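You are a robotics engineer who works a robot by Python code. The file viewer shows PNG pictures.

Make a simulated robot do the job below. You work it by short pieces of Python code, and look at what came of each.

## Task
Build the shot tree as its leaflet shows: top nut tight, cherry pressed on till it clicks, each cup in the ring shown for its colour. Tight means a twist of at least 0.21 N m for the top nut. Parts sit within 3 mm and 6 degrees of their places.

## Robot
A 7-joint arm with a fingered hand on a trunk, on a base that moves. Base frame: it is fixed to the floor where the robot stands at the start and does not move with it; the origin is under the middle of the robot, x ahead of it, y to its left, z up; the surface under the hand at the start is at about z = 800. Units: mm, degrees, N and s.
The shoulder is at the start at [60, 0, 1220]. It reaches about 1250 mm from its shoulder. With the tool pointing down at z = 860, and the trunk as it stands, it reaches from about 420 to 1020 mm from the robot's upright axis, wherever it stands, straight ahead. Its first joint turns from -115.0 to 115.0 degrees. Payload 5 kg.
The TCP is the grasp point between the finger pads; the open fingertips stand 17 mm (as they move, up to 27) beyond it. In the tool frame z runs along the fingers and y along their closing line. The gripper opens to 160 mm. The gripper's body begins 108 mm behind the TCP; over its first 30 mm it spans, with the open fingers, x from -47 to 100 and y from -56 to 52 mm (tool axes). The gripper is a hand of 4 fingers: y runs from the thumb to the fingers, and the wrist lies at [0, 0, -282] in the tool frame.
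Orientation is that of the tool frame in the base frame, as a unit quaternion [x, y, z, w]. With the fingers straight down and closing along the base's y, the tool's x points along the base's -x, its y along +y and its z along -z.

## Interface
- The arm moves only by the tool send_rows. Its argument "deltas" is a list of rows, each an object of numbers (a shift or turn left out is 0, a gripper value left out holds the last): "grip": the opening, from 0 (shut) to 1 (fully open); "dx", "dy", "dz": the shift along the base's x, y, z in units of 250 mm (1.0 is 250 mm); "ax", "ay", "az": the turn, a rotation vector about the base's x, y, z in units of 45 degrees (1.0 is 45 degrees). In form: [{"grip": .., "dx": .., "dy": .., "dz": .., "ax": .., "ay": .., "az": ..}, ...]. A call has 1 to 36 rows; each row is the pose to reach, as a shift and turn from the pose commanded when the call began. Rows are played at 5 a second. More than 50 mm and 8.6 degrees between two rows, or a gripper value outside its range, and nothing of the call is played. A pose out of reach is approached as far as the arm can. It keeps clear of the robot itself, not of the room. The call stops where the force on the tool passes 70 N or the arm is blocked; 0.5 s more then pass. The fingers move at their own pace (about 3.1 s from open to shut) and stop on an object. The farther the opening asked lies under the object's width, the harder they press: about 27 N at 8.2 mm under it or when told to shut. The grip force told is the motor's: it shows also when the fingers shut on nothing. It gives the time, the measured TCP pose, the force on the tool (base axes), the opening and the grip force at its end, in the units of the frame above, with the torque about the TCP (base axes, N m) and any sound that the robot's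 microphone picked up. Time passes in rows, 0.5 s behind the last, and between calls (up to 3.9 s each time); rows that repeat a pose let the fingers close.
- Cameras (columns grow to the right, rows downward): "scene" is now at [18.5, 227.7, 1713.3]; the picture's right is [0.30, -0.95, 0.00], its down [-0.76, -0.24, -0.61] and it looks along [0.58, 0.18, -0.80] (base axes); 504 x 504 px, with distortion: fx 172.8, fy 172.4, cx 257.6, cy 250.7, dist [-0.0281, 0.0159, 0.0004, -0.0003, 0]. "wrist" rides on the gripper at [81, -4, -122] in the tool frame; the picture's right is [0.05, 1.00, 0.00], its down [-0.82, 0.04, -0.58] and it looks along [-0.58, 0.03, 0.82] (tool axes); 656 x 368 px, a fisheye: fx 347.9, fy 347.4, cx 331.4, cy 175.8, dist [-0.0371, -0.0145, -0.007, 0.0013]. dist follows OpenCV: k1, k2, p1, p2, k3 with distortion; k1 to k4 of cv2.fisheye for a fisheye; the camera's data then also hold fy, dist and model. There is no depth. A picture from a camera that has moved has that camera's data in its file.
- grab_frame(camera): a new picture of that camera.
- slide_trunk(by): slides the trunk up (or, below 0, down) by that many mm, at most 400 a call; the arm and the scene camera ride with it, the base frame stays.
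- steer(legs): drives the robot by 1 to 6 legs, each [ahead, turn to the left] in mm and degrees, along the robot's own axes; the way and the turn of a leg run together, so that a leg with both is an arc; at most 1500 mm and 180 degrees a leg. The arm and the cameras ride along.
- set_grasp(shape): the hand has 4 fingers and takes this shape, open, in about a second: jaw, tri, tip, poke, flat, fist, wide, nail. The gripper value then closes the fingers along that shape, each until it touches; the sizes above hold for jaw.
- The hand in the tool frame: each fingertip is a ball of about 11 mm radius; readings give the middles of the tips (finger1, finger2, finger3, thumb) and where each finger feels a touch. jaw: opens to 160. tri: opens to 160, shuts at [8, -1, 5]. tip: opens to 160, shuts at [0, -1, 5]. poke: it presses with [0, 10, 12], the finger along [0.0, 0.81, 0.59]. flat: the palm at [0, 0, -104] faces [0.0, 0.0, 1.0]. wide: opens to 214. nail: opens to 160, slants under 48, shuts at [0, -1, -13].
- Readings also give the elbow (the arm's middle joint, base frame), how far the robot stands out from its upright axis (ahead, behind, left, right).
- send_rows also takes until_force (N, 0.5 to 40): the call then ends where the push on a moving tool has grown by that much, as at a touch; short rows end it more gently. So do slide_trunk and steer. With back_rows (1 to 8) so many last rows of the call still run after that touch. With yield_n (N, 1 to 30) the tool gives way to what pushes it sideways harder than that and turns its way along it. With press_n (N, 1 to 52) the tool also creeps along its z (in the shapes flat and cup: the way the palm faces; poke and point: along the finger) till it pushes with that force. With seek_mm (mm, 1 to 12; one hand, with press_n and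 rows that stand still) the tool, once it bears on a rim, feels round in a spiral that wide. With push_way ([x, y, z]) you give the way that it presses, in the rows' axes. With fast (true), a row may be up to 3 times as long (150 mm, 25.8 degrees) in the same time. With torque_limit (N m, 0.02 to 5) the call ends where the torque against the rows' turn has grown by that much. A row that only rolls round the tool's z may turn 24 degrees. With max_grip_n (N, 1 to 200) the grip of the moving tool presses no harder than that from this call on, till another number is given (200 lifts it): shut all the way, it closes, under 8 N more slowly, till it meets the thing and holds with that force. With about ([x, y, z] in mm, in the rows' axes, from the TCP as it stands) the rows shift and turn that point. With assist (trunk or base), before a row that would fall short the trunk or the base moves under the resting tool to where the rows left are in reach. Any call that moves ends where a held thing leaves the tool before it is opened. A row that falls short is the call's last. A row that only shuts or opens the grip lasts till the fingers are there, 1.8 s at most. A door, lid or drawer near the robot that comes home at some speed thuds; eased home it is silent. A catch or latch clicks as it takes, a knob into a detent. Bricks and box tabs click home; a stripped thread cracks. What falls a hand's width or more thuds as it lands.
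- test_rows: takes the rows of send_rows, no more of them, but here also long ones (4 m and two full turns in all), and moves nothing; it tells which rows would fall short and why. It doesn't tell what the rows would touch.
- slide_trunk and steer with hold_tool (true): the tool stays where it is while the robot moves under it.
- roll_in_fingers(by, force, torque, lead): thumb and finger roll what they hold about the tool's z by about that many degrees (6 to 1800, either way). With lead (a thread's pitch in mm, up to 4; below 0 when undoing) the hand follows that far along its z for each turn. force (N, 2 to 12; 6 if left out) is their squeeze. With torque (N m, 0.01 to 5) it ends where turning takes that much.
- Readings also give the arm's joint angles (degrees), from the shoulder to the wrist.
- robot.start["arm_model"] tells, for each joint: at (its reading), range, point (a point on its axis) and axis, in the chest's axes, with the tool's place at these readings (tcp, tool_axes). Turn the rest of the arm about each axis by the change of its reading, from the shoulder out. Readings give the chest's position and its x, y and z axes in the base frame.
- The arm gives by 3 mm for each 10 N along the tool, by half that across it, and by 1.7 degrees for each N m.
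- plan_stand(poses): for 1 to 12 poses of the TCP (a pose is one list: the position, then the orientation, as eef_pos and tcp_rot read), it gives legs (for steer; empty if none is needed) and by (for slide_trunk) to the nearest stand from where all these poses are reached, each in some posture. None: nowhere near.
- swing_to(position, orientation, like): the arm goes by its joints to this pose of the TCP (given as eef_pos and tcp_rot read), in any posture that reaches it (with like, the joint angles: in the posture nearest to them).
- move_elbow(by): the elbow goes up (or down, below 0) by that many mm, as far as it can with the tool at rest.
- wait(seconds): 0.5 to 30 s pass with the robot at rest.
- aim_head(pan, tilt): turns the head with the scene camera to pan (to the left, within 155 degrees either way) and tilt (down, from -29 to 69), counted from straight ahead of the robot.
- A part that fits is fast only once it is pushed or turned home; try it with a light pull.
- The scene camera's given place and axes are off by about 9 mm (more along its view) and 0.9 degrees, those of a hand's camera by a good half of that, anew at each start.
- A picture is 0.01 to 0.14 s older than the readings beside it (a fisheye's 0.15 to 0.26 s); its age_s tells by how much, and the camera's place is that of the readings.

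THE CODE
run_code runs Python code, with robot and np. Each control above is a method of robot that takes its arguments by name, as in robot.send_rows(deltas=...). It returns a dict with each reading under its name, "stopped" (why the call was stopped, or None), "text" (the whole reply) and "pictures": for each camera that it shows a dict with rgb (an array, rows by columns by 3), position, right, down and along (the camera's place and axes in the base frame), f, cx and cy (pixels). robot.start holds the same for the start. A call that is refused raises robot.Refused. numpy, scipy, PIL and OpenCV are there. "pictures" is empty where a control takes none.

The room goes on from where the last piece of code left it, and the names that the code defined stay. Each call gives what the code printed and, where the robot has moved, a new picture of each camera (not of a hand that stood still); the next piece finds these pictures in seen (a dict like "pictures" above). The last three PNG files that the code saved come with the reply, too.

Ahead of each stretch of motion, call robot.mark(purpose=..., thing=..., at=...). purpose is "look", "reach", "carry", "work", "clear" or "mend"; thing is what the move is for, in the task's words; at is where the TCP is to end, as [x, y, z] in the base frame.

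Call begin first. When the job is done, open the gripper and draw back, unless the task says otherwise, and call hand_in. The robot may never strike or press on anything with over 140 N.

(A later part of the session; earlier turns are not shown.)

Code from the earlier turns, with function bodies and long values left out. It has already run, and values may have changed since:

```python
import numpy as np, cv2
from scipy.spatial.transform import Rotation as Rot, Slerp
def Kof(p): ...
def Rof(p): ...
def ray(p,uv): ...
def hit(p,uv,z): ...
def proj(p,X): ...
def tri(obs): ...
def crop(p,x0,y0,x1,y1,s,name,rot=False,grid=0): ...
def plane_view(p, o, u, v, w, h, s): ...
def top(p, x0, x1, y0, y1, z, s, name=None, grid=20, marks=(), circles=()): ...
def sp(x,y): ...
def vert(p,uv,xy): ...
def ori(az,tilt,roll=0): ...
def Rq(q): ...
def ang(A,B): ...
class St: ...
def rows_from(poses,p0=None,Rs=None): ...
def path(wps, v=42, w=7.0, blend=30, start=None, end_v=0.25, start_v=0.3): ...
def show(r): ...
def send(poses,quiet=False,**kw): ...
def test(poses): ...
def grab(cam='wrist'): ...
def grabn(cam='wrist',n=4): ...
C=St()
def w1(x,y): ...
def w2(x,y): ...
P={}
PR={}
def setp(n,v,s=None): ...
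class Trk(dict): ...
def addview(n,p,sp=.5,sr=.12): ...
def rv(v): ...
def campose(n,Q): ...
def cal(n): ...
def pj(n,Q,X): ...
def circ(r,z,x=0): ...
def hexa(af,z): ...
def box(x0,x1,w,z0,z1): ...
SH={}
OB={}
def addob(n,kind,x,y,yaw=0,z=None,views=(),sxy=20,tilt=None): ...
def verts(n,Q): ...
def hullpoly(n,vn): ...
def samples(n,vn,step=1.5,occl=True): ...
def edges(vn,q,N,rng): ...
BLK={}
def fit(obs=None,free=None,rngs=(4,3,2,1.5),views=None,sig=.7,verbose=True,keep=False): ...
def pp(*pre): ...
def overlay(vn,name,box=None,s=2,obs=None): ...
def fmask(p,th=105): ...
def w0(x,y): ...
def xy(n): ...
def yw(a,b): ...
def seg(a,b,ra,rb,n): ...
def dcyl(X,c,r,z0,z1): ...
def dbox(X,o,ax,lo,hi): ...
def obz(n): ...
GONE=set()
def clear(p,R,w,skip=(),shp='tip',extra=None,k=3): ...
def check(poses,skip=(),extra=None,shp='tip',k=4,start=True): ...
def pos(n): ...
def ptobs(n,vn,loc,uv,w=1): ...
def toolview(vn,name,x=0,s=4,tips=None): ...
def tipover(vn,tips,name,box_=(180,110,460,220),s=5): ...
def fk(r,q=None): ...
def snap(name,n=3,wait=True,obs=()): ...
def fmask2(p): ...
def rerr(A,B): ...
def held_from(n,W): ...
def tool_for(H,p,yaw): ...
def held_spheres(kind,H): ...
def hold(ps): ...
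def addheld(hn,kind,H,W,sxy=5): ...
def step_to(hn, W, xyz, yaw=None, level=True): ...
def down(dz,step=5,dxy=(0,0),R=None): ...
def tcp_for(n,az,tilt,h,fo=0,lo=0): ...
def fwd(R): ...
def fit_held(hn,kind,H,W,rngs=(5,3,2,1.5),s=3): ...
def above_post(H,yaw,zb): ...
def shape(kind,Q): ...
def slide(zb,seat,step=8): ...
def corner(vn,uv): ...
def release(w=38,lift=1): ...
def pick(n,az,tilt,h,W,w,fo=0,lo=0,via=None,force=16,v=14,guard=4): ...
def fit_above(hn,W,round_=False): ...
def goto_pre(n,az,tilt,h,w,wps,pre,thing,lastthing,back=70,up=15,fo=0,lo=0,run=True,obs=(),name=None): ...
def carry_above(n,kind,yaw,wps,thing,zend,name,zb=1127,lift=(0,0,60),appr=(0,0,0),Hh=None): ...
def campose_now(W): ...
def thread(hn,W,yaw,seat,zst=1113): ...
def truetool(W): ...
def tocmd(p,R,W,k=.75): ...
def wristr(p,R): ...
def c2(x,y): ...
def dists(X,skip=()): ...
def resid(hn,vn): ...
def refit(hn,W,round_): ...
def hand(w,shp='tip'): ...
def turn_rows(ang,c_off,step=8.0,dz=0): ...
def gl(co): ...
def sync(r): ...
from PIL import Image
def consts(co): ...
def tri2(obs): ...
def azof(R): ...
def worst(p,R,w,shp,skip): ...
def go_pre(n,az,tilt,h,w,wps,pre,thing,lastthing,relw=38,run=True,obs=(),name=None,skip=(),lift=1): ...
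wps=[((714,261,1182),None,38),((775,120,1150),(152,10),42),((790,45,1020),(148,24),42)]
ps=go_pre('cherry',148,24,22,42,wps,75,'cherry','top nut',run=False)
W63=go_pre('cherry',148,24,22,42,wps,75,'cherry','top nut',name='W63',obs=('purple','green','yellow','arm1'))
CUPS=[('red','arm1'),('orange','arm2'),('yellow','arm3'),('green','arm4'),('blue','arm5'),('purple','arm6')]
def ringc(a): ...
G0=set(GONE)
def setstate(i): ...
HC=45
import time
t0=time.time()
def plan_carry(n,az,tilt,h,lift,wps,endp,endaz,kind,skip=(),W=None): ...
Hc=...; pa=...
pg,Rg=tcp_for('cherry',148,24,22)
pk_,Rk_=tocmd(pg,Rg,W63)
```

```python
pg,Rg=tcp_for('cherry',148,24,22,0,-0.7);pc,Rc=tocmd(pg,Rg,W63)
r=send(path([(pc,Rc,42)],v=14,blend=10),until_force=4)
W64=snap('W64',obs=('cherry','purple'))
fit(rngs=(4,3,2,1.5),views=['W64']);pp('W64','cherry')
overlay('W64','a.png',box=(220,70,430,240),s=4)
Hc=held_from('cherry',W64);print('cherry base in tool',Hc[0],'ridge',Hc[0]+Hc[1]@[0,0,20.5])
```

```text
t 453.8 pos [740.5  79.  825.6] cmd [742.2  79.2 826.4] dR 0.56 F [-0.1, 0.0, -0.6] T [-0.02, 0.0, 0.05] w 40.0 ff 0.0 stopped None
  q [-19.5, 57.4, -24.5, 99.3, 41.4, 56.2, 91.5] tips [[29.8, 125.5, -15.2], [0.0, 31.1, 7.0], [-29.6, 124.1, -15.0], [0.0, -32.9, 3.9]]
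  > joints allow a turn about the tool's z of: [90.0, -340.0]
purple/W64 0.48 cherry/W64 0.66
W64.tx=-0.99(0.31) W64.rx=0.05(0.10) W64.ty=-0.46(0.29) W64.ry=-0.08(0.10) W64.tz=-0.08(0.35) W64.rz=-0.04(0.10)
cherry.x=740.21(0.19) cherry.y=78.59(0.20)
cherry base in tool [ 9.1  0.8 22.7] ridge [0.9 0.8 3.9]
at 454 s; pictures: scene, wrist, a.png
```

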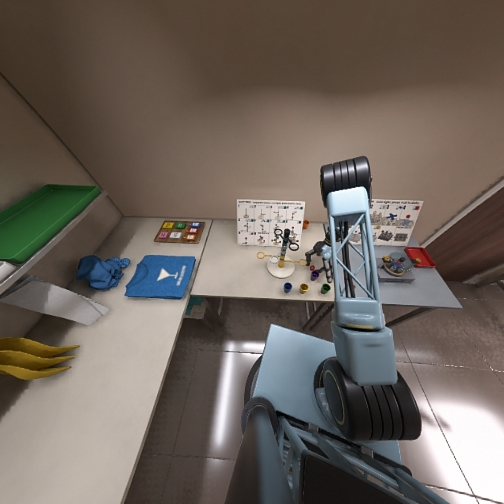

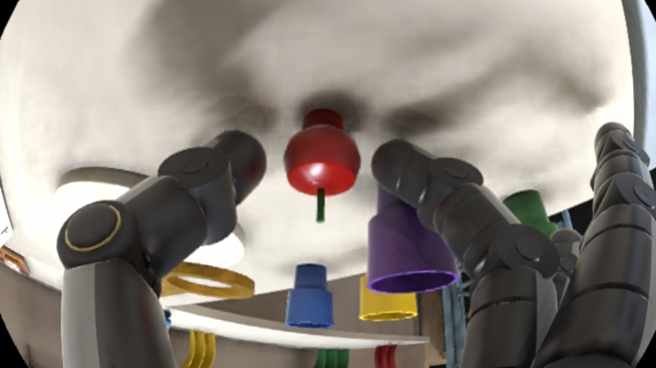

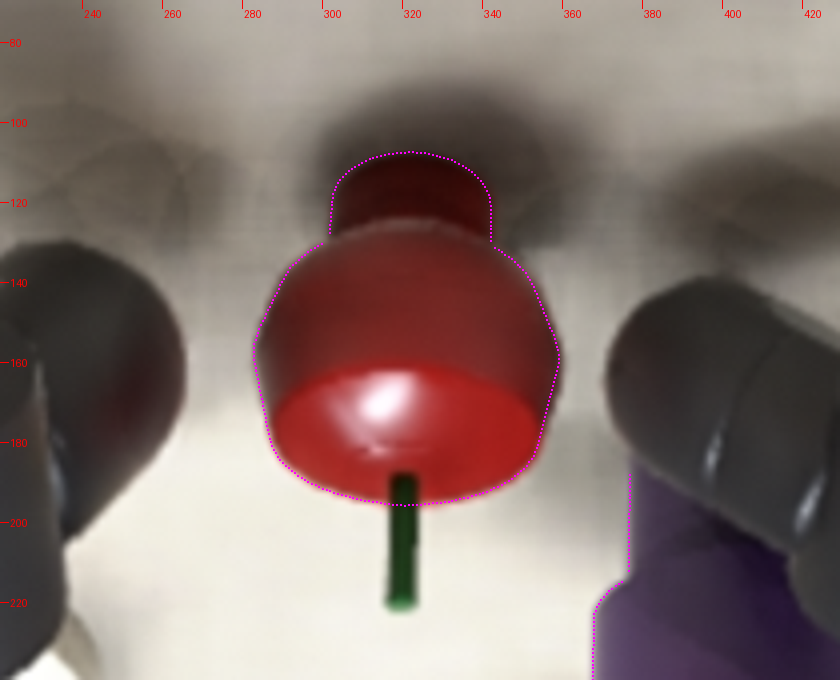

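```python
SH['cherry']=lambda Q:[('h',np.r_[circ(Q['ch.r0'],0),circ(Q['ch.r0'],Q['ch.h0']+1)]),('h',np.r_[circ(Q['ch.r0'],Q['ch.h0']),circ(Q['ch.r1'],Q['ch.h1']),circ(Q['ch.r2'],Q['ch.h2']),circ(Q['ch.r3'],Q['ch.h3']),circ(Q['ch.r4'],Q['ch.h4'])]),('h',np.r_[circ(1.15,32),circ(1.15,45.3)])]
for key in [k_ for k_ in BLK if k_[0]=='cherry']: del BLK[key]
OB['cherry']['views']=[]
fw=fwd(C.R);p1=C.p-1.0*fw+[0,0,1.0]+0.6*C.R[:,1]
Hc=(Hc[0]-C.R.T@(p1-C.p),Hc[1]);Hc[0][1]=0
pe,Re=tool_for(Hc,[P['post.x'],P['post.y'],1143],260-148)
pe,Re=tocmd(pe,Re,W63)
wv=[(p1-C.R[:,2]*70,C.R,0),(np.array([790,70,1010.]),ori(160,24),0),(np.array([765,150,1175.]),ori(210,24),0),(pe+[0,0,18],Re,0),(pe,Re,0)]
pa=path(wv,start=(p1,C.R,0),blend=45,v=40,w=7.5)
ps=[(p1,C.R,0),(p1,C.R,0),(p1,C.R,0)]+hold(pa)
print(len(ps))
robot.mark(purpose='carry',thing='cherry onto the peg of the top nut',at=[float(x) for x in pe])
r=send(ps,max_grip_n=24);C.g=r['gripper_width'];GONE.add('cherry')
W65=snap('W65',obs=('arm6','arm5'))
fit(rngs=(4,3,2,1.5),views=['W65'],free=lambda k:k.startswith('W65'))
addheld('h65','cherry',Hc,W65,3);refit('h65',W65,True)
overlay('W65','a.png',box=(220,20,430,240),s=4,obs=['h65','nutF','arm6'])
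```

```text
25
t 460.0 pos [ 705.9  267.2 1166.9] cmd [ 707.4  268.3 1166.5] dR 0.71 F [1.4, -0.2, 0.3] T [0.0, 0.01, -0.02] w 25.1 ff 24.1 stopped None
  q [-45.0, 28.1, -14.8, 96.0, -11.7, 72.7, 46.3] tips [[30.0, 94.5, 4.6], [-0.2, 21.0, 6.1], [-29.9, 95.4, 4.3], [-0.2, -25.0, 5.0]]
  > touch: [-, [0.2, 14.5, 4.8], -, [0.7, -15.1, 6.6]]
  > joints allow a turn about the tool's z of: [190.0, -260.0]
arm5/W65 0.66 arm6/W65 1.03
h65/W65 0.90
depth off pinch line -0.21654601506131463
W65.tx=0.01(0.49) W65.rx=0.00(0.12) W65.ty=-0.01(0.49) W65.ry=0.00(0.12) W65.tz=0.01(0.49) W65.rz=0.00(0.12)
h65.x=706.48(0.62) h65.y=265.71(0.82) h65.z=1142.88(0.68) h65.u=-1.32(1.43) h65.v=0.20(0.47)
offset to post [ 0.2 -0.9]
at 460 s; pictures: scene, wrist, a.png
```

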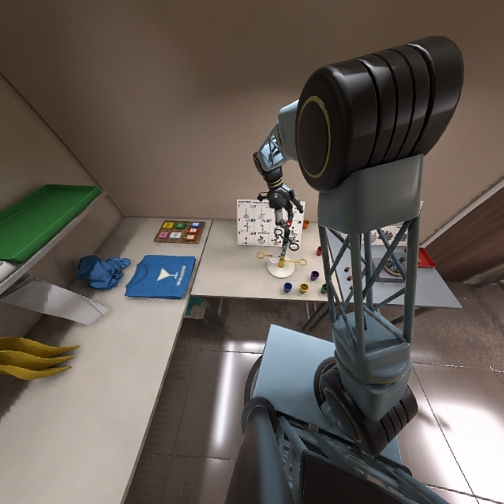

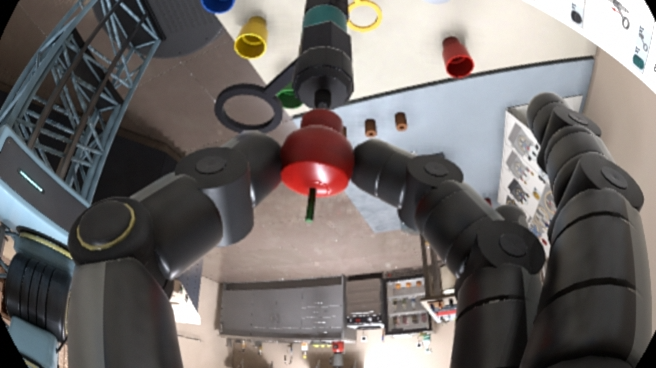

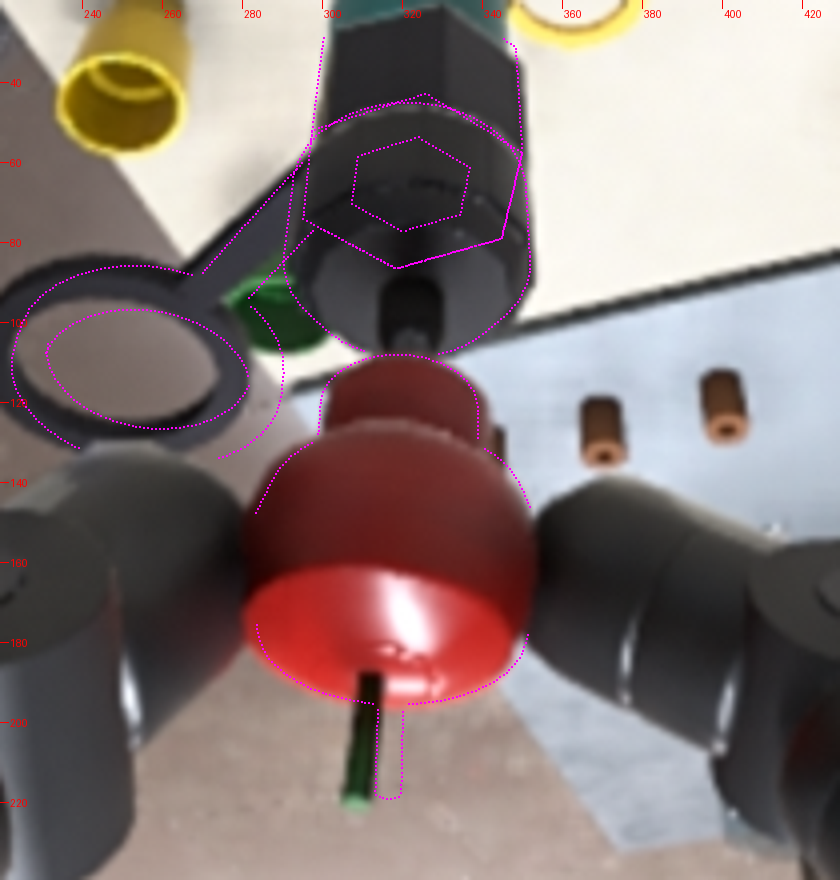

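```python
print({k:round(float(P[k]),2) for k in P if k.startswith(('hub.','ring.','rod.','post.','col.','base.','stud.','peg.'))})
for i in range(1,7): pp('arm%d'%i);print(OB['arm%d'%i]['views'])
# the arms after tightening, as new objects
for i in range(1,7):
    a='arm%d'%i;b='b%d'%i
    OB[a]['views']=[v for v in OB[a]['views'] if v not in('W63','W65')]
    for key in [k_ for k_ in BLK if k_[0]==a and k_[1] in('W63','W65')]: del BLK[key]
    addob(b,OB[a]['kind'],P['post.x'],P['post.y'],P[a+'.a']-1.5,z=(P[a+'.z'],0.7),views={1:['W61','W62','W64','W65'],2:['W61','W62'],3:[],4:['W62'],5:['W61','W62'],6:['W65']}[i],sxy=1.5);GONE.add(b)
P['b6.a']-=2
OB['nutF']['views']=['W65','W62','W61']
fit(['b1','b2','b4','b5','b6','nutF'],free=lambda k:k[:2] in('b1','b2','b4','b5','b6') or k.startswith(('W61.','W62.','W65.','nutF.')),rngs=(6,5,4,3,2,1.5))
for i in (1,2,4,5,6): pp('b%d'%i)
pp('nutF','W65','W62','W61')
overlay('W65','a.png',box=(190,0,430,240),s=4,obs=['nutF','b6','b1'])
overlay('W62','b.png',box=(140,0,500,240),s=3,obs=['nutF','b6','b1','b2','b4','b5'])
```

```text
{'hub.af': 25.83, 'hub.h': 23.64, 'hub.ai': 13.92, 'ring.t': 4.63, 'ring.ro': 23.25, 'ring.ri': 17.91, 'rod.w': 6.91, 'post.af': 13.8, 'base.h': 13.26, 'col.z': 58.68, 'post.z': 298.02, 'stud.z': 314.66, 'stud.r': 3.78, 'base.r': 84.77, 'col.r': 15.18, 'post.x': 706.7, 'post.y': 264.85, 'post.a': -15.69, 'peg.r': 3.42, 'peg.h': 24.72}
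arm1.x=706.79(0.25) arm1.y=264.97(0.25) arm1.a=-74.60(0.24) arm1.z=861.62(0.60)
['W63']
arm2.x=706.86(0.24) arm2.y=265.01(0.25) arm2.a=103.98(0.23) arm2.z=905.43(0.38)
['W48']
arm3.x=706.78(0.00) arm3.y=264.96(0.00) arm3.a=-15.50(0.00) arm3.z=949.50(0.00)
[]
arm4.x=706.76(0.16) arm4.y=264.96(0.21) arm4.a=164.15(0.25) arm4.z=993.77(0.49)
['W50', 'W54']
arm5.x=706.83(0.14) arm5.y=265.06(0.18) arm5.a=44.09(0.13) arm5.z=1036.79(0.40)
['W46', 'W49', 'W50', 'W54', 'W65']
arm6.x=706.79(0.16) arm6.y=264.93(0.19) arm6.a=-135.31(0.17) arm6.z=1081.33(0.37)
['W50', 'W54', 'W65']
b1/W61 0.55 b1/W62 0.62 b1/W64 0.31 b1/W65 0.47 b2/W61 0.69 b2/W62 0.64 b4/W62 0.53 b5/W61 0.40 b5/W62 0.38 b6/W65 0.31 nutF/W65 0.58 nutF/W62 1.17
b1.x=705.86(0.53) b1.y=264.41(0.40) b1.a=-76.94(0.26) b1.z=861.95(0.13)
b2.x=706.98(0.51) b2.y=266.32(0.47) b2.a=102.81(0.20) b2.z=905.89(0.61)
b4.x=706.30(0.41) b4.y=265.23(0.37) b4.a=162.16(0.23) b4.z=993.86(0.52)
b5.x=706.23(0.33) b5.y=265.20(0.32) b5.a=41.99(0.18) b5.z=1037.56(0.42)
b6.x=706.59(0.37) b6.y=263.63(0.52) b6.a=-141.10(0.25) b6.z=1081.75(0.47)
nutF.x=706.92(0.35) nutF.y=265.56(0.31) nutF.a=1.74(5.39) nutF.z=1106.98(0.38)
W65.tx=-0.21(0.42) W65.rx=0.04(0.07) W65.ty=-0.30(0.42) W65.ry=-0.09(0.09) W65.tz=0.16(0.40) W65.rz=-0.03(0.11)
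W62.tx=-0.05(0.35) W62.rx=0.09(0.08) W62.ty=-0.18(0.36) W62.ry=0.05(0.08) W62.tz=0.10(0.37) W62.rz=-0.06(0.10)
W61.tx=0.38(0.36) W61.rx=0.06(0.08) W61.ty=-0.40(0.37) W61.ry=0.09(0.08) W61.tz=0.29(0.40) W61.rz=0.13(0.09)
at 460 s; pictures: a.png, b.png
```

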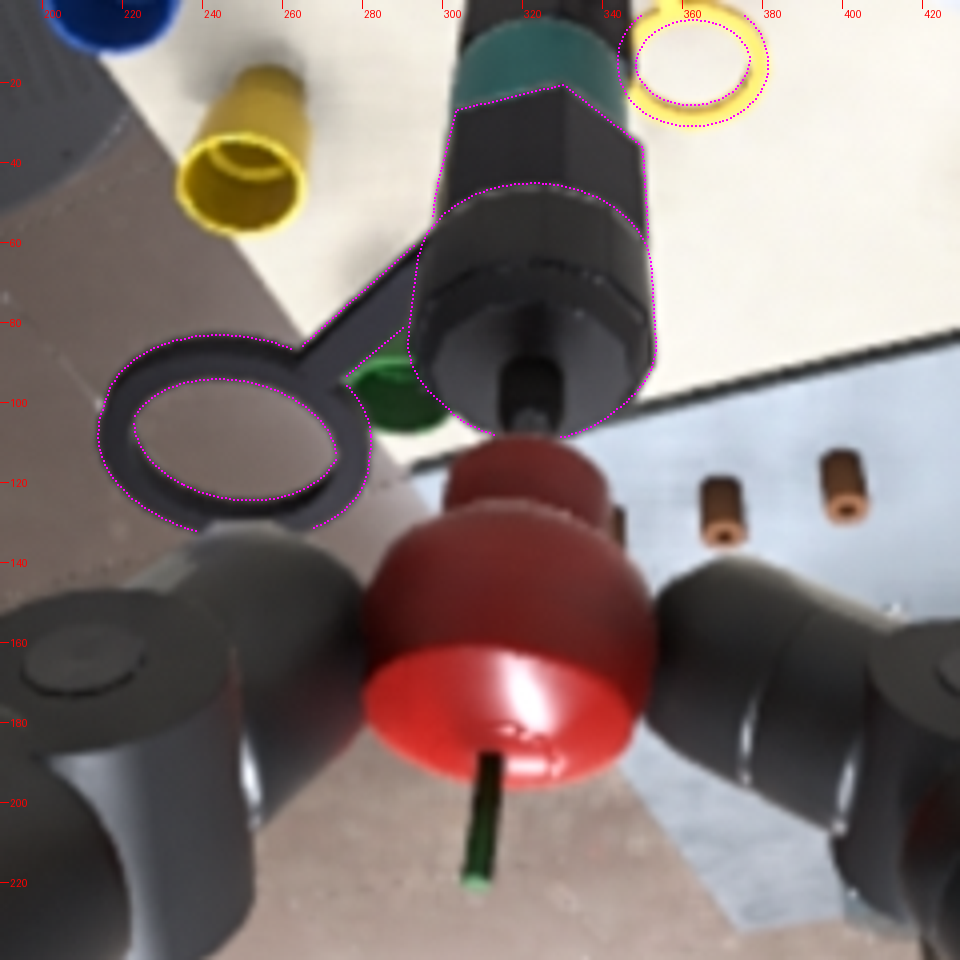

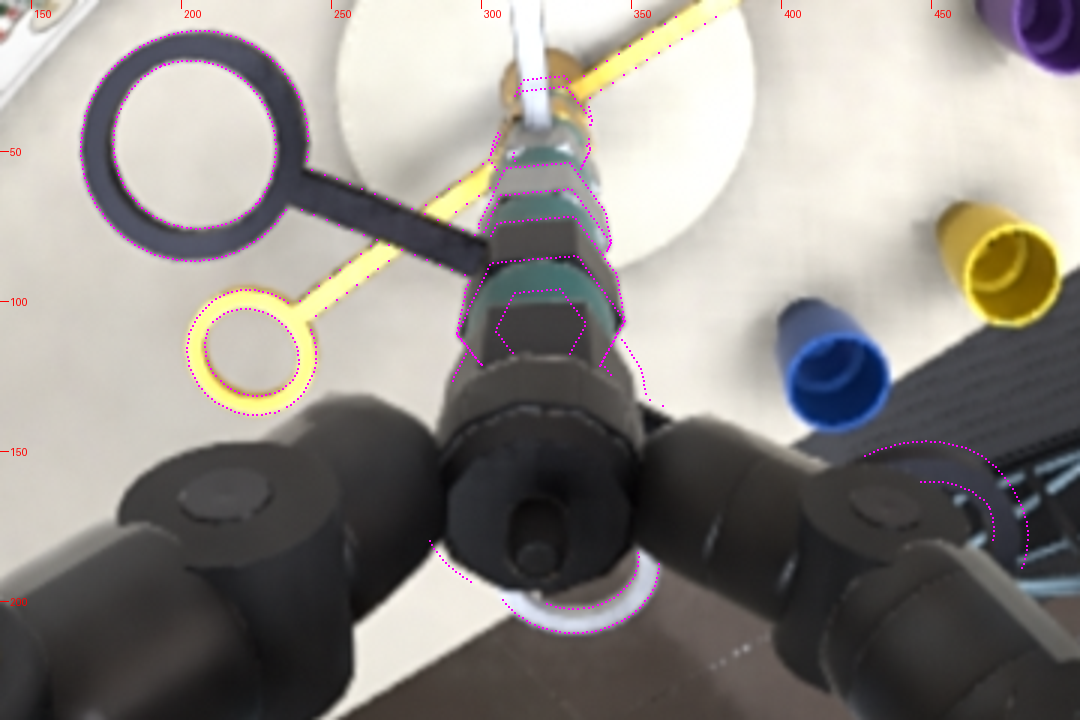

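```python
for i in range(1,7):
    a='arm%d'%i;b='b%d'%i;OB[a]['views']=[]
    for key in [k_ for k_ in BLK if k_[0]==a]: del BLK[key]
    P[a+'.a']={1:-77.3,2:102.6,3:-17.6,4:162.2,5:42.2,6:-140.4}[i]
    P[a+'.x'],P[a+'.y']=706.7,264.9
    for k_ in 'xya': PR[a+'.'+k_]=(P[a+'.'+k_],0.7)
OB['nutF']['views']=['W65']
for key in [k_ for k_ in BLK if k_[0]=='nutF' and k_[1]!='W65']: del BLK[key]
base={k:P[k] for k in P if k.startswith('h65.')};best=None
for k_ in 'uv': PR['h65.'+k_]=(0,10)
for v0 in (-7,-4,4,7):
  for u0 in (-4,0,4):
    P.update(base);P['h65.v']=v0;P['h65.u']=u0
    Ro=rv([u0,v0,0]);c=pos('h65')+[0,0,20]-Ro@[0,0,20]
    P['h65.x'],P['h65.y'],P['h65.z']=c
    fit(['h65'],rngs=(4,3,2,1.5),free=lambda k:k.startswith('h65.'),verbose=False)
    fn,w,t=BLK['h65','W65'];sc=np.sum(w*np.exp(-(fn(P)/.6)**2))
    print(v0,u0,round(sc,1),[round(P['h65.'+k],1) for k in 'xyzuv'])
    if best is None or sc>best[0]: best=(sc,{k:P[k] for k in base})
P.update(best[1]);fit(['h65','nutF'],rngs=(2,1.5),free=lambda k:k.startswith(('h65.','nutF.')))
pp('h65','nutF')
overlay('W65','a.png',box=(240,30,400,230),s=5,obs=['h65','nutF'])
Hc=held_from('h65',W65);print(Hc[0],'ridge',Hc[0]+Hc[1]@[0,0,20.5])
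```

```text
-7 -4 43.6 [np.float64(707.0), np.float64(266.7), np.float64(1143.2), np.float64(-2.2), np.float64(-4.0)]
-7 0 41.7 [np.float64(707.0), np.float64(266.7), np.float64(1143.1), np.float64(-2.1), np.float64(-4.0)]
-7 4 42.6 [np.float64(707.1), np.float64(266.7), np.float64(1143.2), np.float64(-1.9), np.float64(-4.1)]
-4 -4 42.1 [np.float64(707.0), np.float64(266.7), np.float64(1143.2), np.float64(-2.1), np.float64(-4.0)]
-4 0 42.0 [np.float64(707.0), np.float64(266.6), np.float64(1143.1), np.float64(-2.0), np.float64(-4.0)]
-4 4 24.4 [np.float64(706.1), np.float64(265.9), np.float64(1142.6), np.float64(-2.9), np.float64(0.3)]
4 -4 42.1 [np.float64(707.0), np.float64(266.7), np.float64(1143.2), np.float64(-2.1), np.float64(-4.0)]
4 0 24.5 [np.float64(705.7), np.float64(266.7), np.float64(1142.8), np.float64(-1.9), np.float64(0.9)]
4 4 26.3 [np.float64(705.5), np.float64(267.6), np.float64(1143.1), np.float64(-0.6), np.float64(1.2)]
7 -4 25.7 [np.float64(705.3), np.float64(266.8), np.float64(1142.9), np.float64(-2.1), np.float64(1.6)]
7 0 26.3 [np.float64(705.4), np.float64(267.4), np.float64(1143.0), np.float64(-0.6), np.float64(1.4)]
7 4 27.9 [np.float64(705.3), np.float64(267.8), np.float64(1143.1), np.float64(0.2), np.float64(1.4)]
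h65/W65 0.52 nutF/W65 0.56
h65.x=707.01(0.17) h65.y=266.75(0.50) h65.z=1143.20(0.34) h65.u=-2.06(0.92) h65.v=-4.01(0.34)
nutF.x=706.90(0.12) nutF.y=265.46(0.45) nutF.a=1.89(5.54) nutF.z=1106.86(0.55)
[ 9.   0.3 22.5] ridge [ 1.2 -1.   3.6]
at 460 s; pictures: a.png
```

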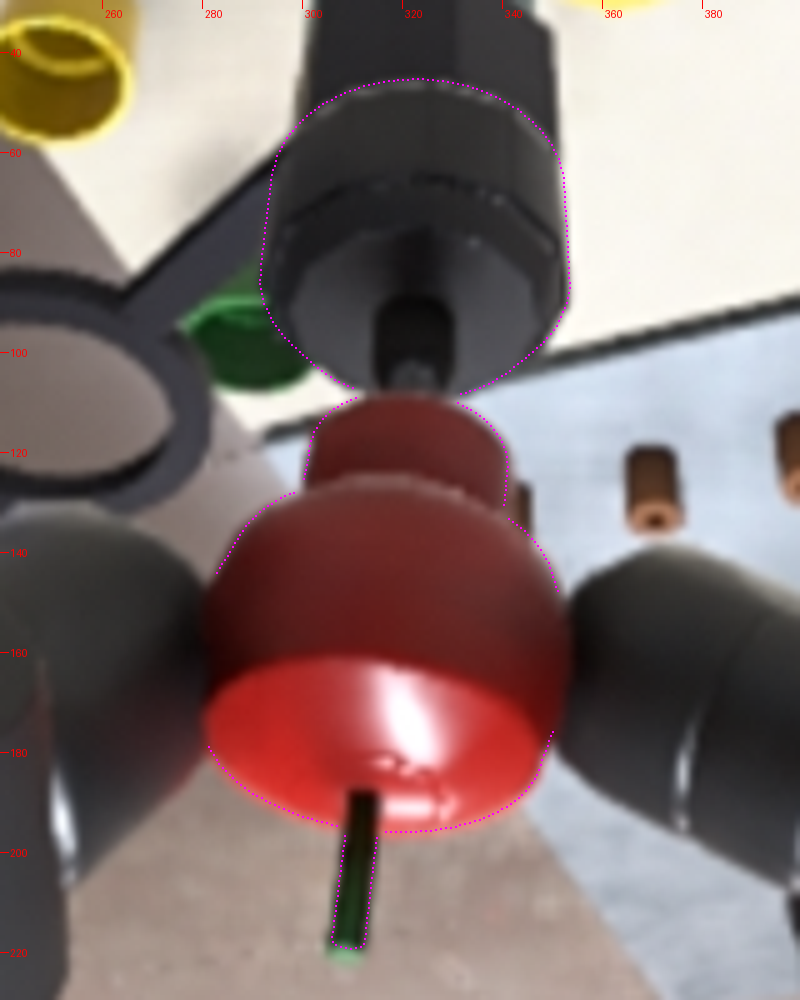

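```python
p1,R1=step_to('h65',W65,[706.85,265.75,1137])
ps=[((C.p+p1)/2+[0,0,1],Rot.from_matrix([C.R,R1]).mean().as_matrix(),None),(p1,R1,None)]+[(p1+[0,0,-2.0*(i+1)],R1,None) for i in range(7)]
r=send(ps,until_force=2.0)
W66=snap('W66')
addheld('h66','cherry',Hc,W66,2)
OB['nutF']['views']=['W65','W66'];OB['b6']['views']=['W65','W66']
fit(['nutF','b6'],rngs=(3,2,1.5),free=lambda k:k.startswith('W66.'))
fit(['h66'],rngs=(3,2,1.5),free=lambda k:k.startswith('h66.'))
pp('W66','h66','nutF')
overlay('W66','a.png',box=(240,50,400,230),s=5,obs=['h66','nutF'])
print(W66['tcp']+W66['R']@Hc[0])
```

```text
t 462.2 pos [ 707.5  267.1 1154.7] cmd [ 707.5  267.1 1154.7] dR 0.00 F [0.3, 0.1, 0.7] T [0.02, 0.02, 0.03] w 24.9 ff 23.7 stopped stopped in row 6: the force on the tool changed by as much as was asked; the commanded pose now lies on the row's line, as far along as the tool got
  q [-42.3, 29.6, -13.6, 94.6, -8.5, 73.7, 42.4] tips [[30.0, 94.5, 4.6], [-0.2, 21.7, 5.8], [-29.9, 95.4, 4.3], [-0.2, -25.0, 5.0]]
  > touch: [-, [0.3, 13.4, 4.6], -, [0.4, -15.9, 6.0]]
  > joints allow a turn about the tool's z of: [190.0, -260.0]
  > stopped in row 6: the force on the tool changed by as much as was asked; the commanded pose now lies on the row's line, as far along as the tool got
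nutF/W65 0.55 nutF/W66 0.71 b6/W65 0.31 b6/W66 0.35
h66/W66 0.65
W66.tx=0.96(0.28) W66.rx=-0.01(0.09) W66.ty=0.18(0.30) W66.ry=0.07(0.08) W66.tz=-0.50(0.36) W66.rz=0.05(0.10)
h66.x=707.93(0.27) h66.y=266.63(0.82) h66.z=1132.07(0.44) h66.u=0.29(1.34) h66.v=-2.62(0.73)
nutF.x=706.90(0.12) nutF.y=265.46(0.45) nutF.a=1.89(5.54) nutF.z=1106.86(0.55)
[ 706.2  267.  1131.9]
at 463 s; pictures: scene, wrist, a.png
```

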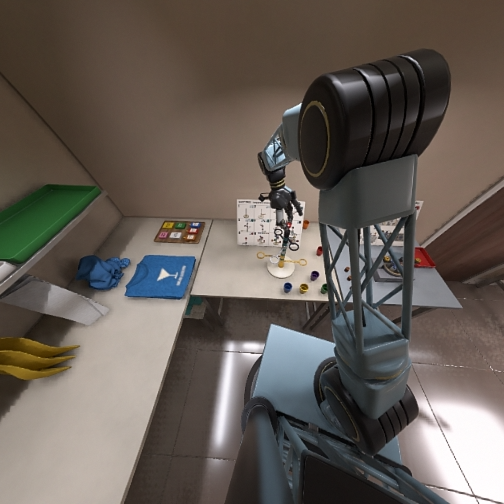

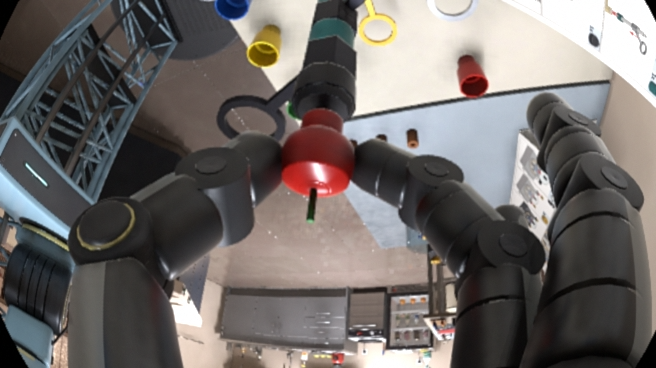

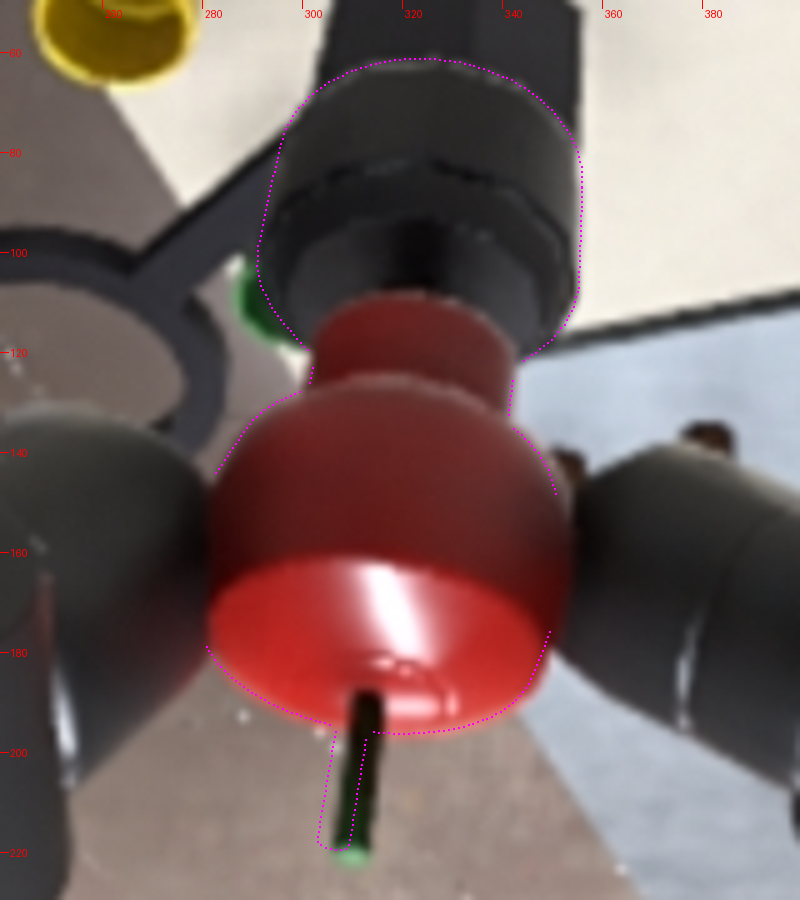

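```python
OB['nutF']['views']=['W65'];OB['b6']['views']=['W65']
for k_ in 'uv': PR['h66.'+k_]=(0,6)
pt,Rt=truetool(W66);c=pt+Rt@Hc[0];print('by in-hand pose',c)
for k_,v_ in zip('xyz',c): P['h66.'+k_]=v_;PR['h66.'+k_]=(v_,2)
P['h66.u']=0;P['h66.v']=0.5
fit(['h66'],rngs=(3,2,1.5,1.5),free=lambda k:k.startswith('h66.'))
pp('h66')
overlay('W66','a.png',box=(240,50,400,230),s=5,obs=['h66'])
H66=held_from('h66',W66);print(H66[0],'ridge',H66[0]+H66[1]@[0,0,20.5])
a=np.asarray(W66['rgb']).astype(float)[55:135,280:365];a=np.clip((a/255)**0.6*330,0,255).astype(np.uint8)
Image.fromarray(a).resize((850,800),Image.BICUBIC).save('b.png')
```

```text
by in-hand pose [ 707.4  267.2 1132.2]
h66/W66 0.55
h66.x=707.84(0.20) h66.y=267.91(0.51) h66.z=1132.67(0.38) h66.u=1.44(1.22) h66.v=-0.67(0.40)
[ 9.6  0.6 21.8] ridge [ 1.3 -0.8  3.1]
at 463 s; pictures: a.png, b.png
```

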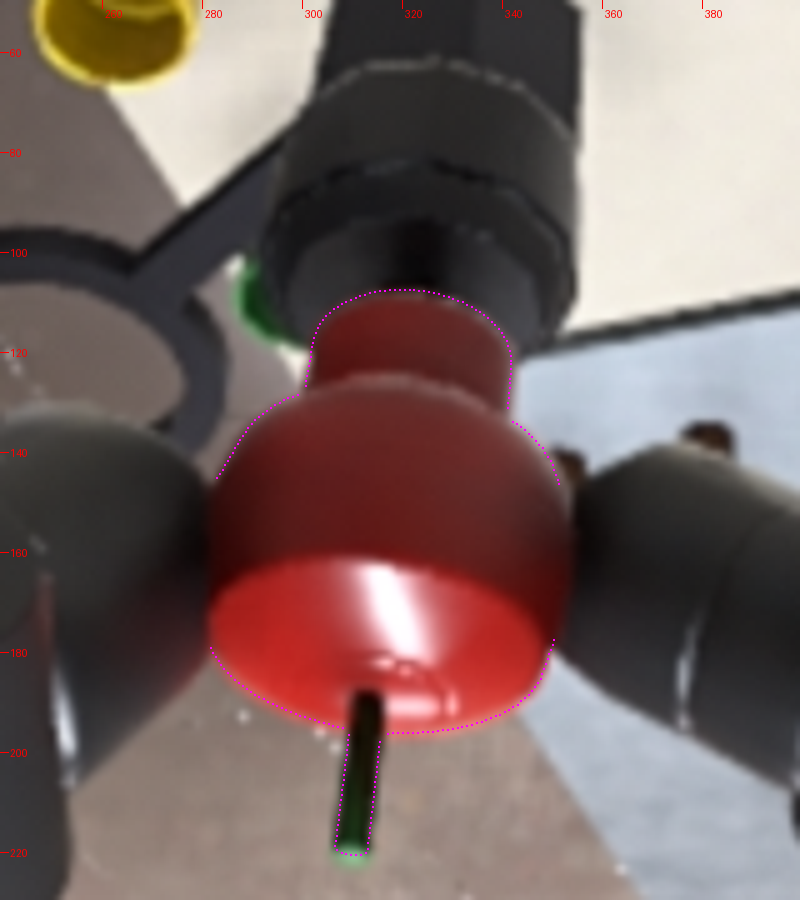

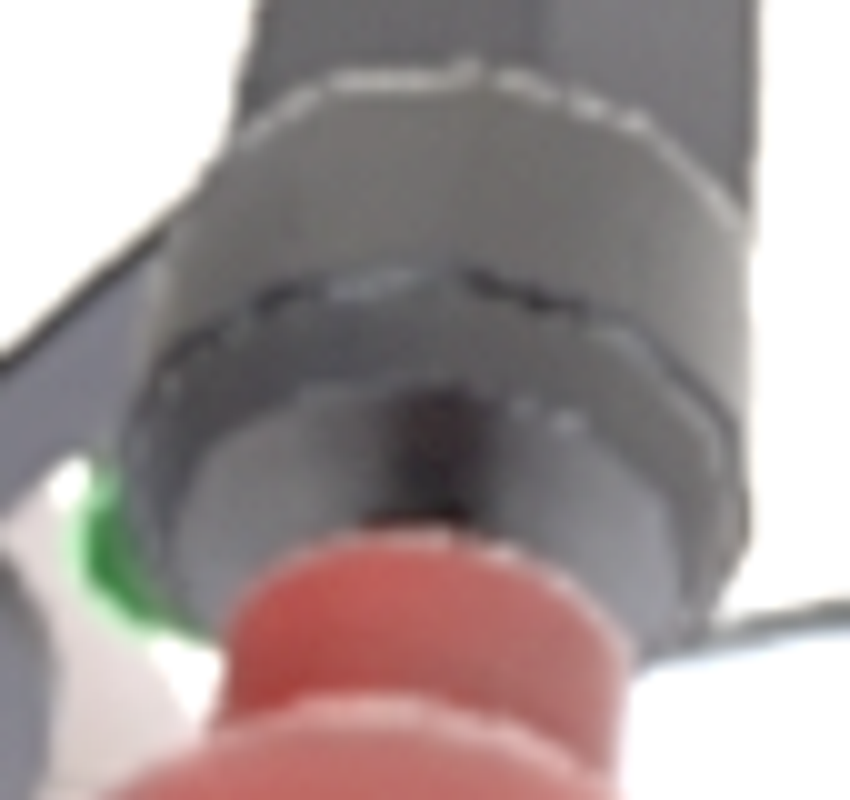

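```python
robot.mark(purpose='work',thing='cherry, press it on till it clicks',at=[float(x) for x in C.p+[-0.5,-0.8,-8]])
p0=C.p.copy();sh=np.array([-0.5,-0.8,0])
ps=[(p0+sh,C.R,None)]+[(p0+sh+[0,0,-1.0*(i+1)],C.R,None) for i in range(11)]
r=send(ps,until_force=9)
print(r['text'])
W67=snap('W67')
def fitch(hn,W,H):
    addheld(hn,'cherry',H,W,2)
    OB['nutF']['views']=['W65',W['name']];OB['b6']['views']=['W65',W['name']]
    fit(['nutF','b6'],rngs=(3,2,1.5),free=lambda k:k.startswith(W['name']+'.'))
    OB['nutF']['views']=['W65'];OB['b6']['views']=['W65']
    pt,Rt=truetool(W);c=pt+Rt@H[0];print('by in-hand pose',c)
    for k_,v_ in zip('xyz',c): P[hn+'.'+k_]=v_;PR[hn+'.'+k_]=(v_,2)
    for k_ in 'uv': PR[hn+'.'+k_]=(0,6)
    fit([hn],rngs=(4,3,2,1.5,1.5),free=lambda k:k.startswith(hn+'.'));pp(W['name'],hn)
    overlay(W['name'],'a.png',box=(240,50,400,230),s=5,obs=[hn,'nutF'])
fitch('h67',W67,H66)
```

```text
t 465.2 pos [ 707.6  265.3 1147.9] cmd [ 707.   266.3 1143.7] dR 0.19 F [-0.4, -1.1, 5.2] T [-0.03, 0.08, 0.03] w 24.9 ff 23.1 stopped None
  q [-42.3, 29.9, -13.6, 95.3, -8.5, 72.8, 42.6] tips [[30.0, 94.5, 4.6], [-0.2, 21.7, 5.8], [-29.9, 95.4, 4.3], [-0.2, -25.0, 5.0]]
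  > touch: [-, [0.0, 14.9, 5.2], -, [-0.1, -15.5, 6.5]]
  > joints allow a turn about the tool's z of: [190.0, -260.0]
  > heard: snap
time: 465.2
eef_pos: [707.6, 265.3, 1147.9]
tcp_rot: [0.747, 0.635, -0.169, 0.1]
wrist_force: [-0.4, -1.1, 5.2]
wrist_torque: [-0.03, 0.08, 0.03]
gripper_width: 24.9
finger_force: 23.1
shape: tip
fingertips: [[30.0, 94.5, 4.6], [-0.2, 21.7, 5.8], [-29.9, 95.4, 4.3], [-0.2, -25.0, 5.0]]
touch: [-, [0.0, 14.9, 5.2], -, [-0.1, -15.5, 6.5]]
joint angles: [-42.3, 29.9, -13.6, 95.3, -8.5, 72.8, 42.6]
elbow: [381.6, 183.8, 1632.0]
joints allow a turn about the tool's z of: [190.0, -260.0]
trunk travel left (down, up): [-574.0, 416.0]
robot x, y, heading: [104.7, 2.1, 0.3]
stands out: [715.0, 310.0, 434.0, 350.0]
chest position: [104.2, -1.1, 1219.9]
chest axes: [[1.0, 0.0022, 0.0002], [-0.0022, 1.0, -0.0001], [-0.0002, 0.0001, 1.0]]
head pan, tilt: [17.4, 52.7]
heard: snap
nutF/W65 0.55 nutF/W67 0.56 b6/W65 0.31 b6/W67 0.32
by in-hand pose [ 707.1  266.3 1124.3]
h67/W67 0.48
W67.tx=-0.01(0.26) W67.rx=-0.06(0.09) W67.ty=0.54(0.28) W67.ry=-0.08(0.09) W67.tz=-0.15(0.33) W67.rz=0.03(0.10)
h67.x=706.85(0.24) h67.y=265.67(0.64) h67.z=1124.21(0.39) h67.u=-0.09(1.20) h67.v=0.34(0.43)
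at 466 s; pictures: scene, wrist, a.png
```

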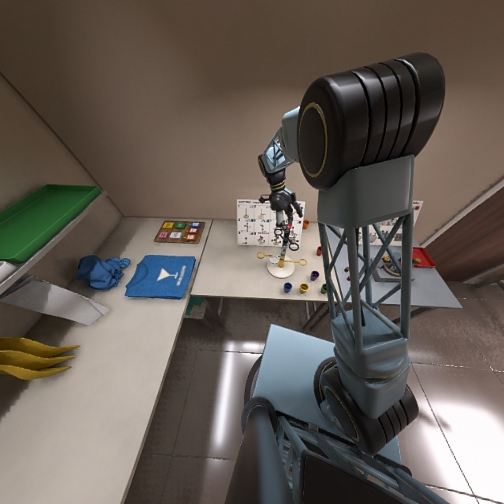

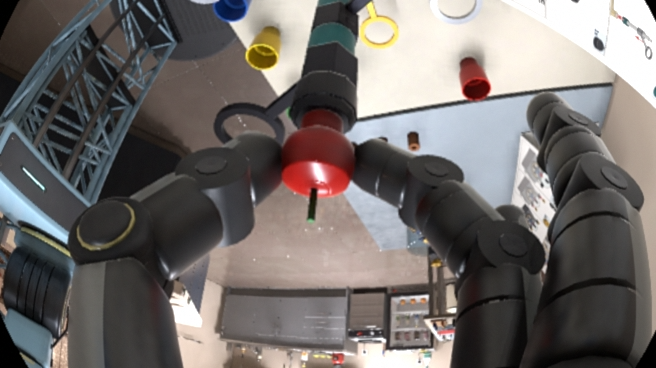

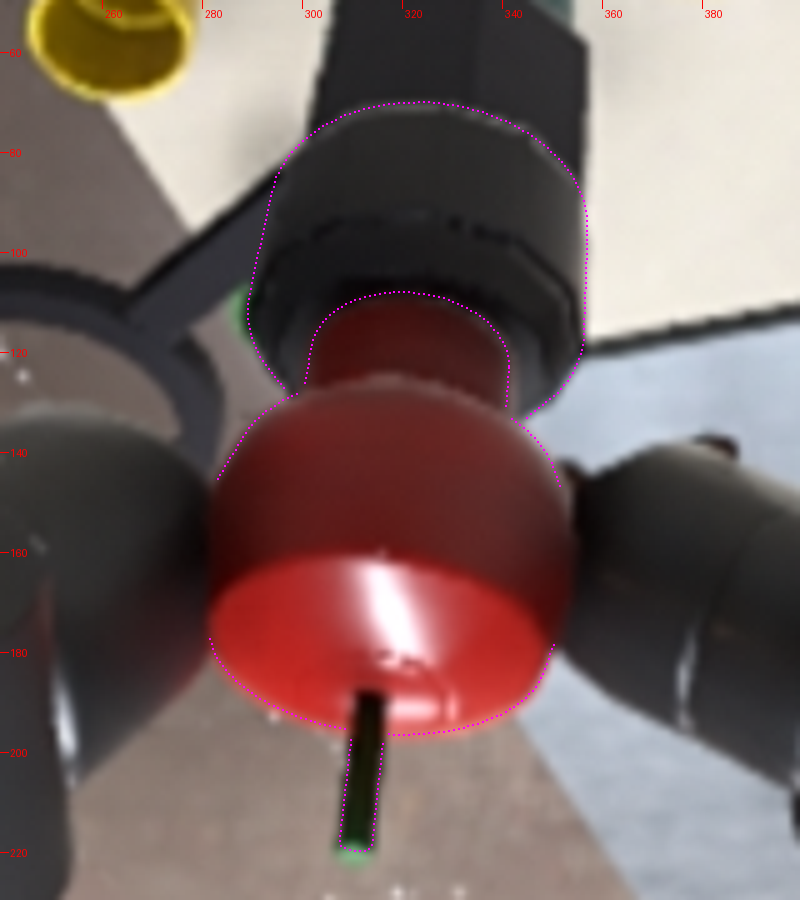

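```python
robot.mark(purpose='work',thing='cherry, light pull to check it holds',at=[float(x) for x in C.p+[0,0,5.5]])
p0=C.p.copy()
ps=[(p0+[0,0,0.8*(i+1)],C.R,None) for i in range(9)]
r=send(ps,until_force=6.8)
W68=snap('W68')
print(C.r['wrist_force'],C.r.get('mean force'))
fitch('h68',W68,held_from('h67',W67))
```

```text
t 467.7 pos [ 707.2  265.7 1152.5] cmd [ 707.   266.3 1150.9] dR 0.14 F [-0.7, -0.9, 0.3] T [0.01, 0.02, 0.01] w 24.9 ff 24.0 stopped None
  q [-42.3, 29.5, -13.6, 95.1, -8.5, 73.3, 42.5] tips [[30.0, 94.5, 4.6], [-0.2, 21.7, 5.8], [-29.9, 95.4, 4.3], [-0.2, -25.0, 5.0]]
  > touch: [-, [0.7, 15.1, 4.4], -, [0.0, -16.5, 6.5]]
  > joints allow a turn about the tool's z of: [190.0, -260.0]
  > heard: pop
[-1.0, -1.6, -0.4] [-1.06, -0.41, -0.41]
nutF/W65 0.55 nutF/W68 0.65 b6/W65 0.31 b6/W68 0.30
by in-hand pose [ 707.1  266.3 1130.3]
h68/W68 0.59
W68.tx=0.08(0.27) W68.rx=-0.06(0.09) W68.ty=0.45(0.30) W68.ry=-0.02(0.09) W68.tz=0.28(0.35) W68.rz=0.05(0.10)
h68.x=707.22(0.20) h68.y=266.59(0.52) h68.z=1129.91(0.39) h68.u=1.04(1.27) h68.v=-0.20(0.42)
at 468 s; pictures: scene, wrist, a.png
```

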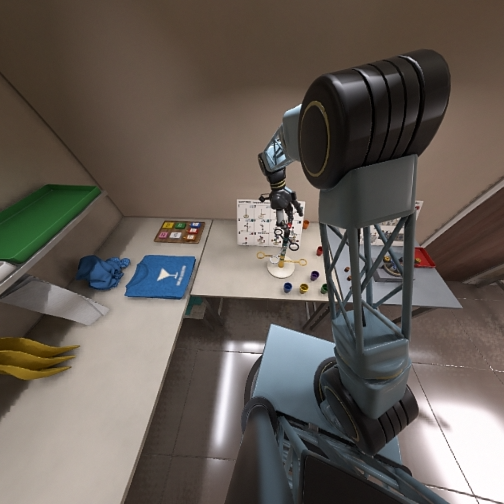

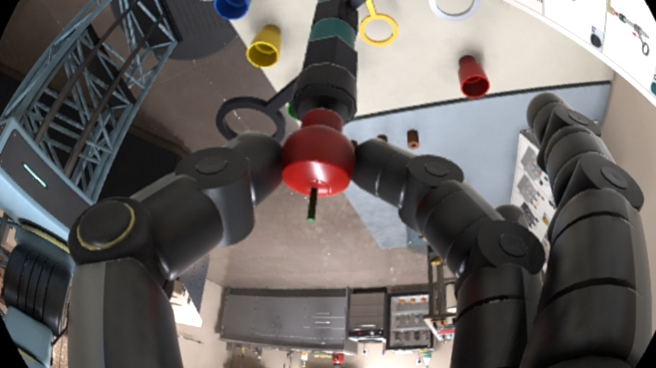

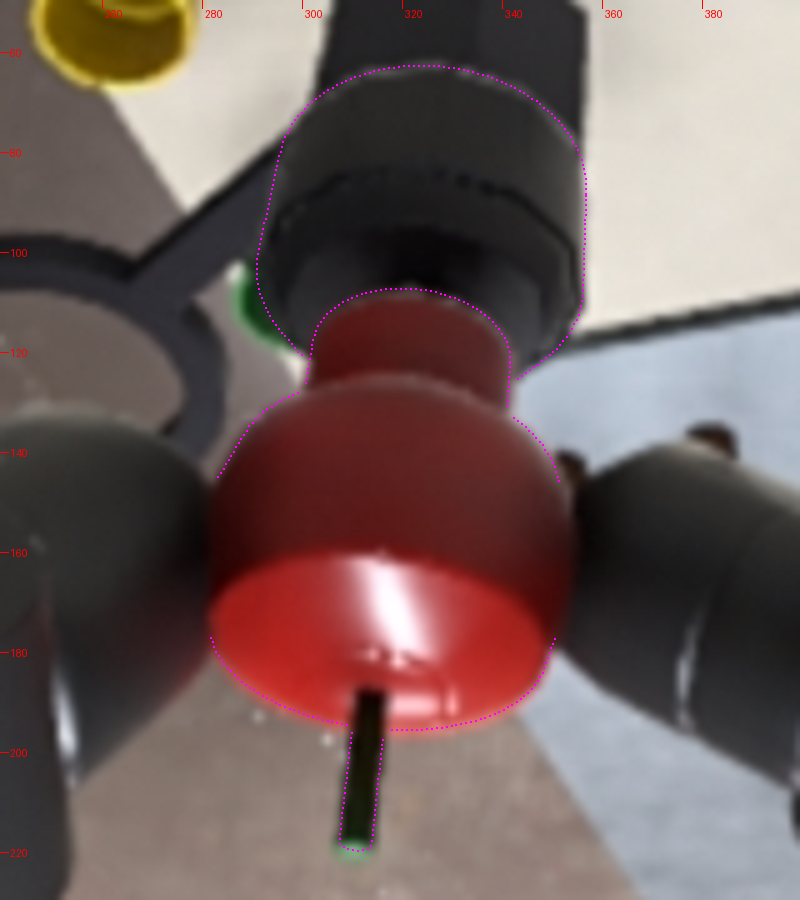

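```python
robot.mark(purpose='mend',thing='cherry, lift it clear and press it home again',at=[float(x) for x in C.p+[0,0,-9]])
p0=C.p.copy();sh=np.array([-0.1,-0.3,0])
r=send([(p0+[0,0,2.5],C.R,None),(p0+sh+[0,0,4.5],C.R,None)],quiet=True);print(r['eef_pos'],r['wrist_force'],r.get('heard'))
p0=C.p.copy()
ps=[(p0+[0,0,-z_],C.R,None) for z_ in [2,4,5,6,7,8,9,10,11,12,13,14]]
r=send(ps,until_force=14)
W69=snap('W69')
print(C.r['wrist_force'],C.r.get('mean force'))
fitch('h69',W69,held_from('h68',W68))
```

```text
[707.1, 264.5, 1157.3] [-1.1, -1.5, 0.4] None
t 471.5 pos [ 705.5  266.2 1148.1] cmd [ 706.9  266.  1141.4] dR 0.20 F [-1.4, 1.5, 11.4] T [-0.05, 0.04, -0.02] w 23.8 ff 23.6 stopped None
  q [-42.3, 29.8, -13.5, 95.4, -8.6, 72.7, 42.7] tips [[30.0, 94.5, 4.6], [-0.2, 21.7, 5.8], [-29.9, 95.4, 4.3], [-0.2, -25.0, 5.0]]
  > touch: [-, [0.0, 15.4, 4.9], -, [0.0, -15.5, 6.3]]
  > joints allow a turn about the tool's z of: [190.0, -260.0]
  > heard: snap
[-1.7, -0.3, 9.7] [-1.8, 1.31, 10.09]
nutF/W65 0.55 nutF/W69 0.59 b6/W65 0.31 b6/W69 0.43
by in-hand pose [ 706.5  265.9 1123.8]
h69/W69 0.49
W69.tx=0.27(0.26) W69.rx=-0.02(0.09) W69.ty=0.52(0.28) W69.ry=-0.09(0.09) W69.tz=-0.37(0.34) W69.rz=0.06(0.10)
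h69.x=706.84(0.25) h69.y=265.68(0.56) h69.z=1124.19(0.37) h69.u=0.09(1.10) h69.v=0.42(0.42)
at 472 s; pictures: scene, wrist, a.png
```

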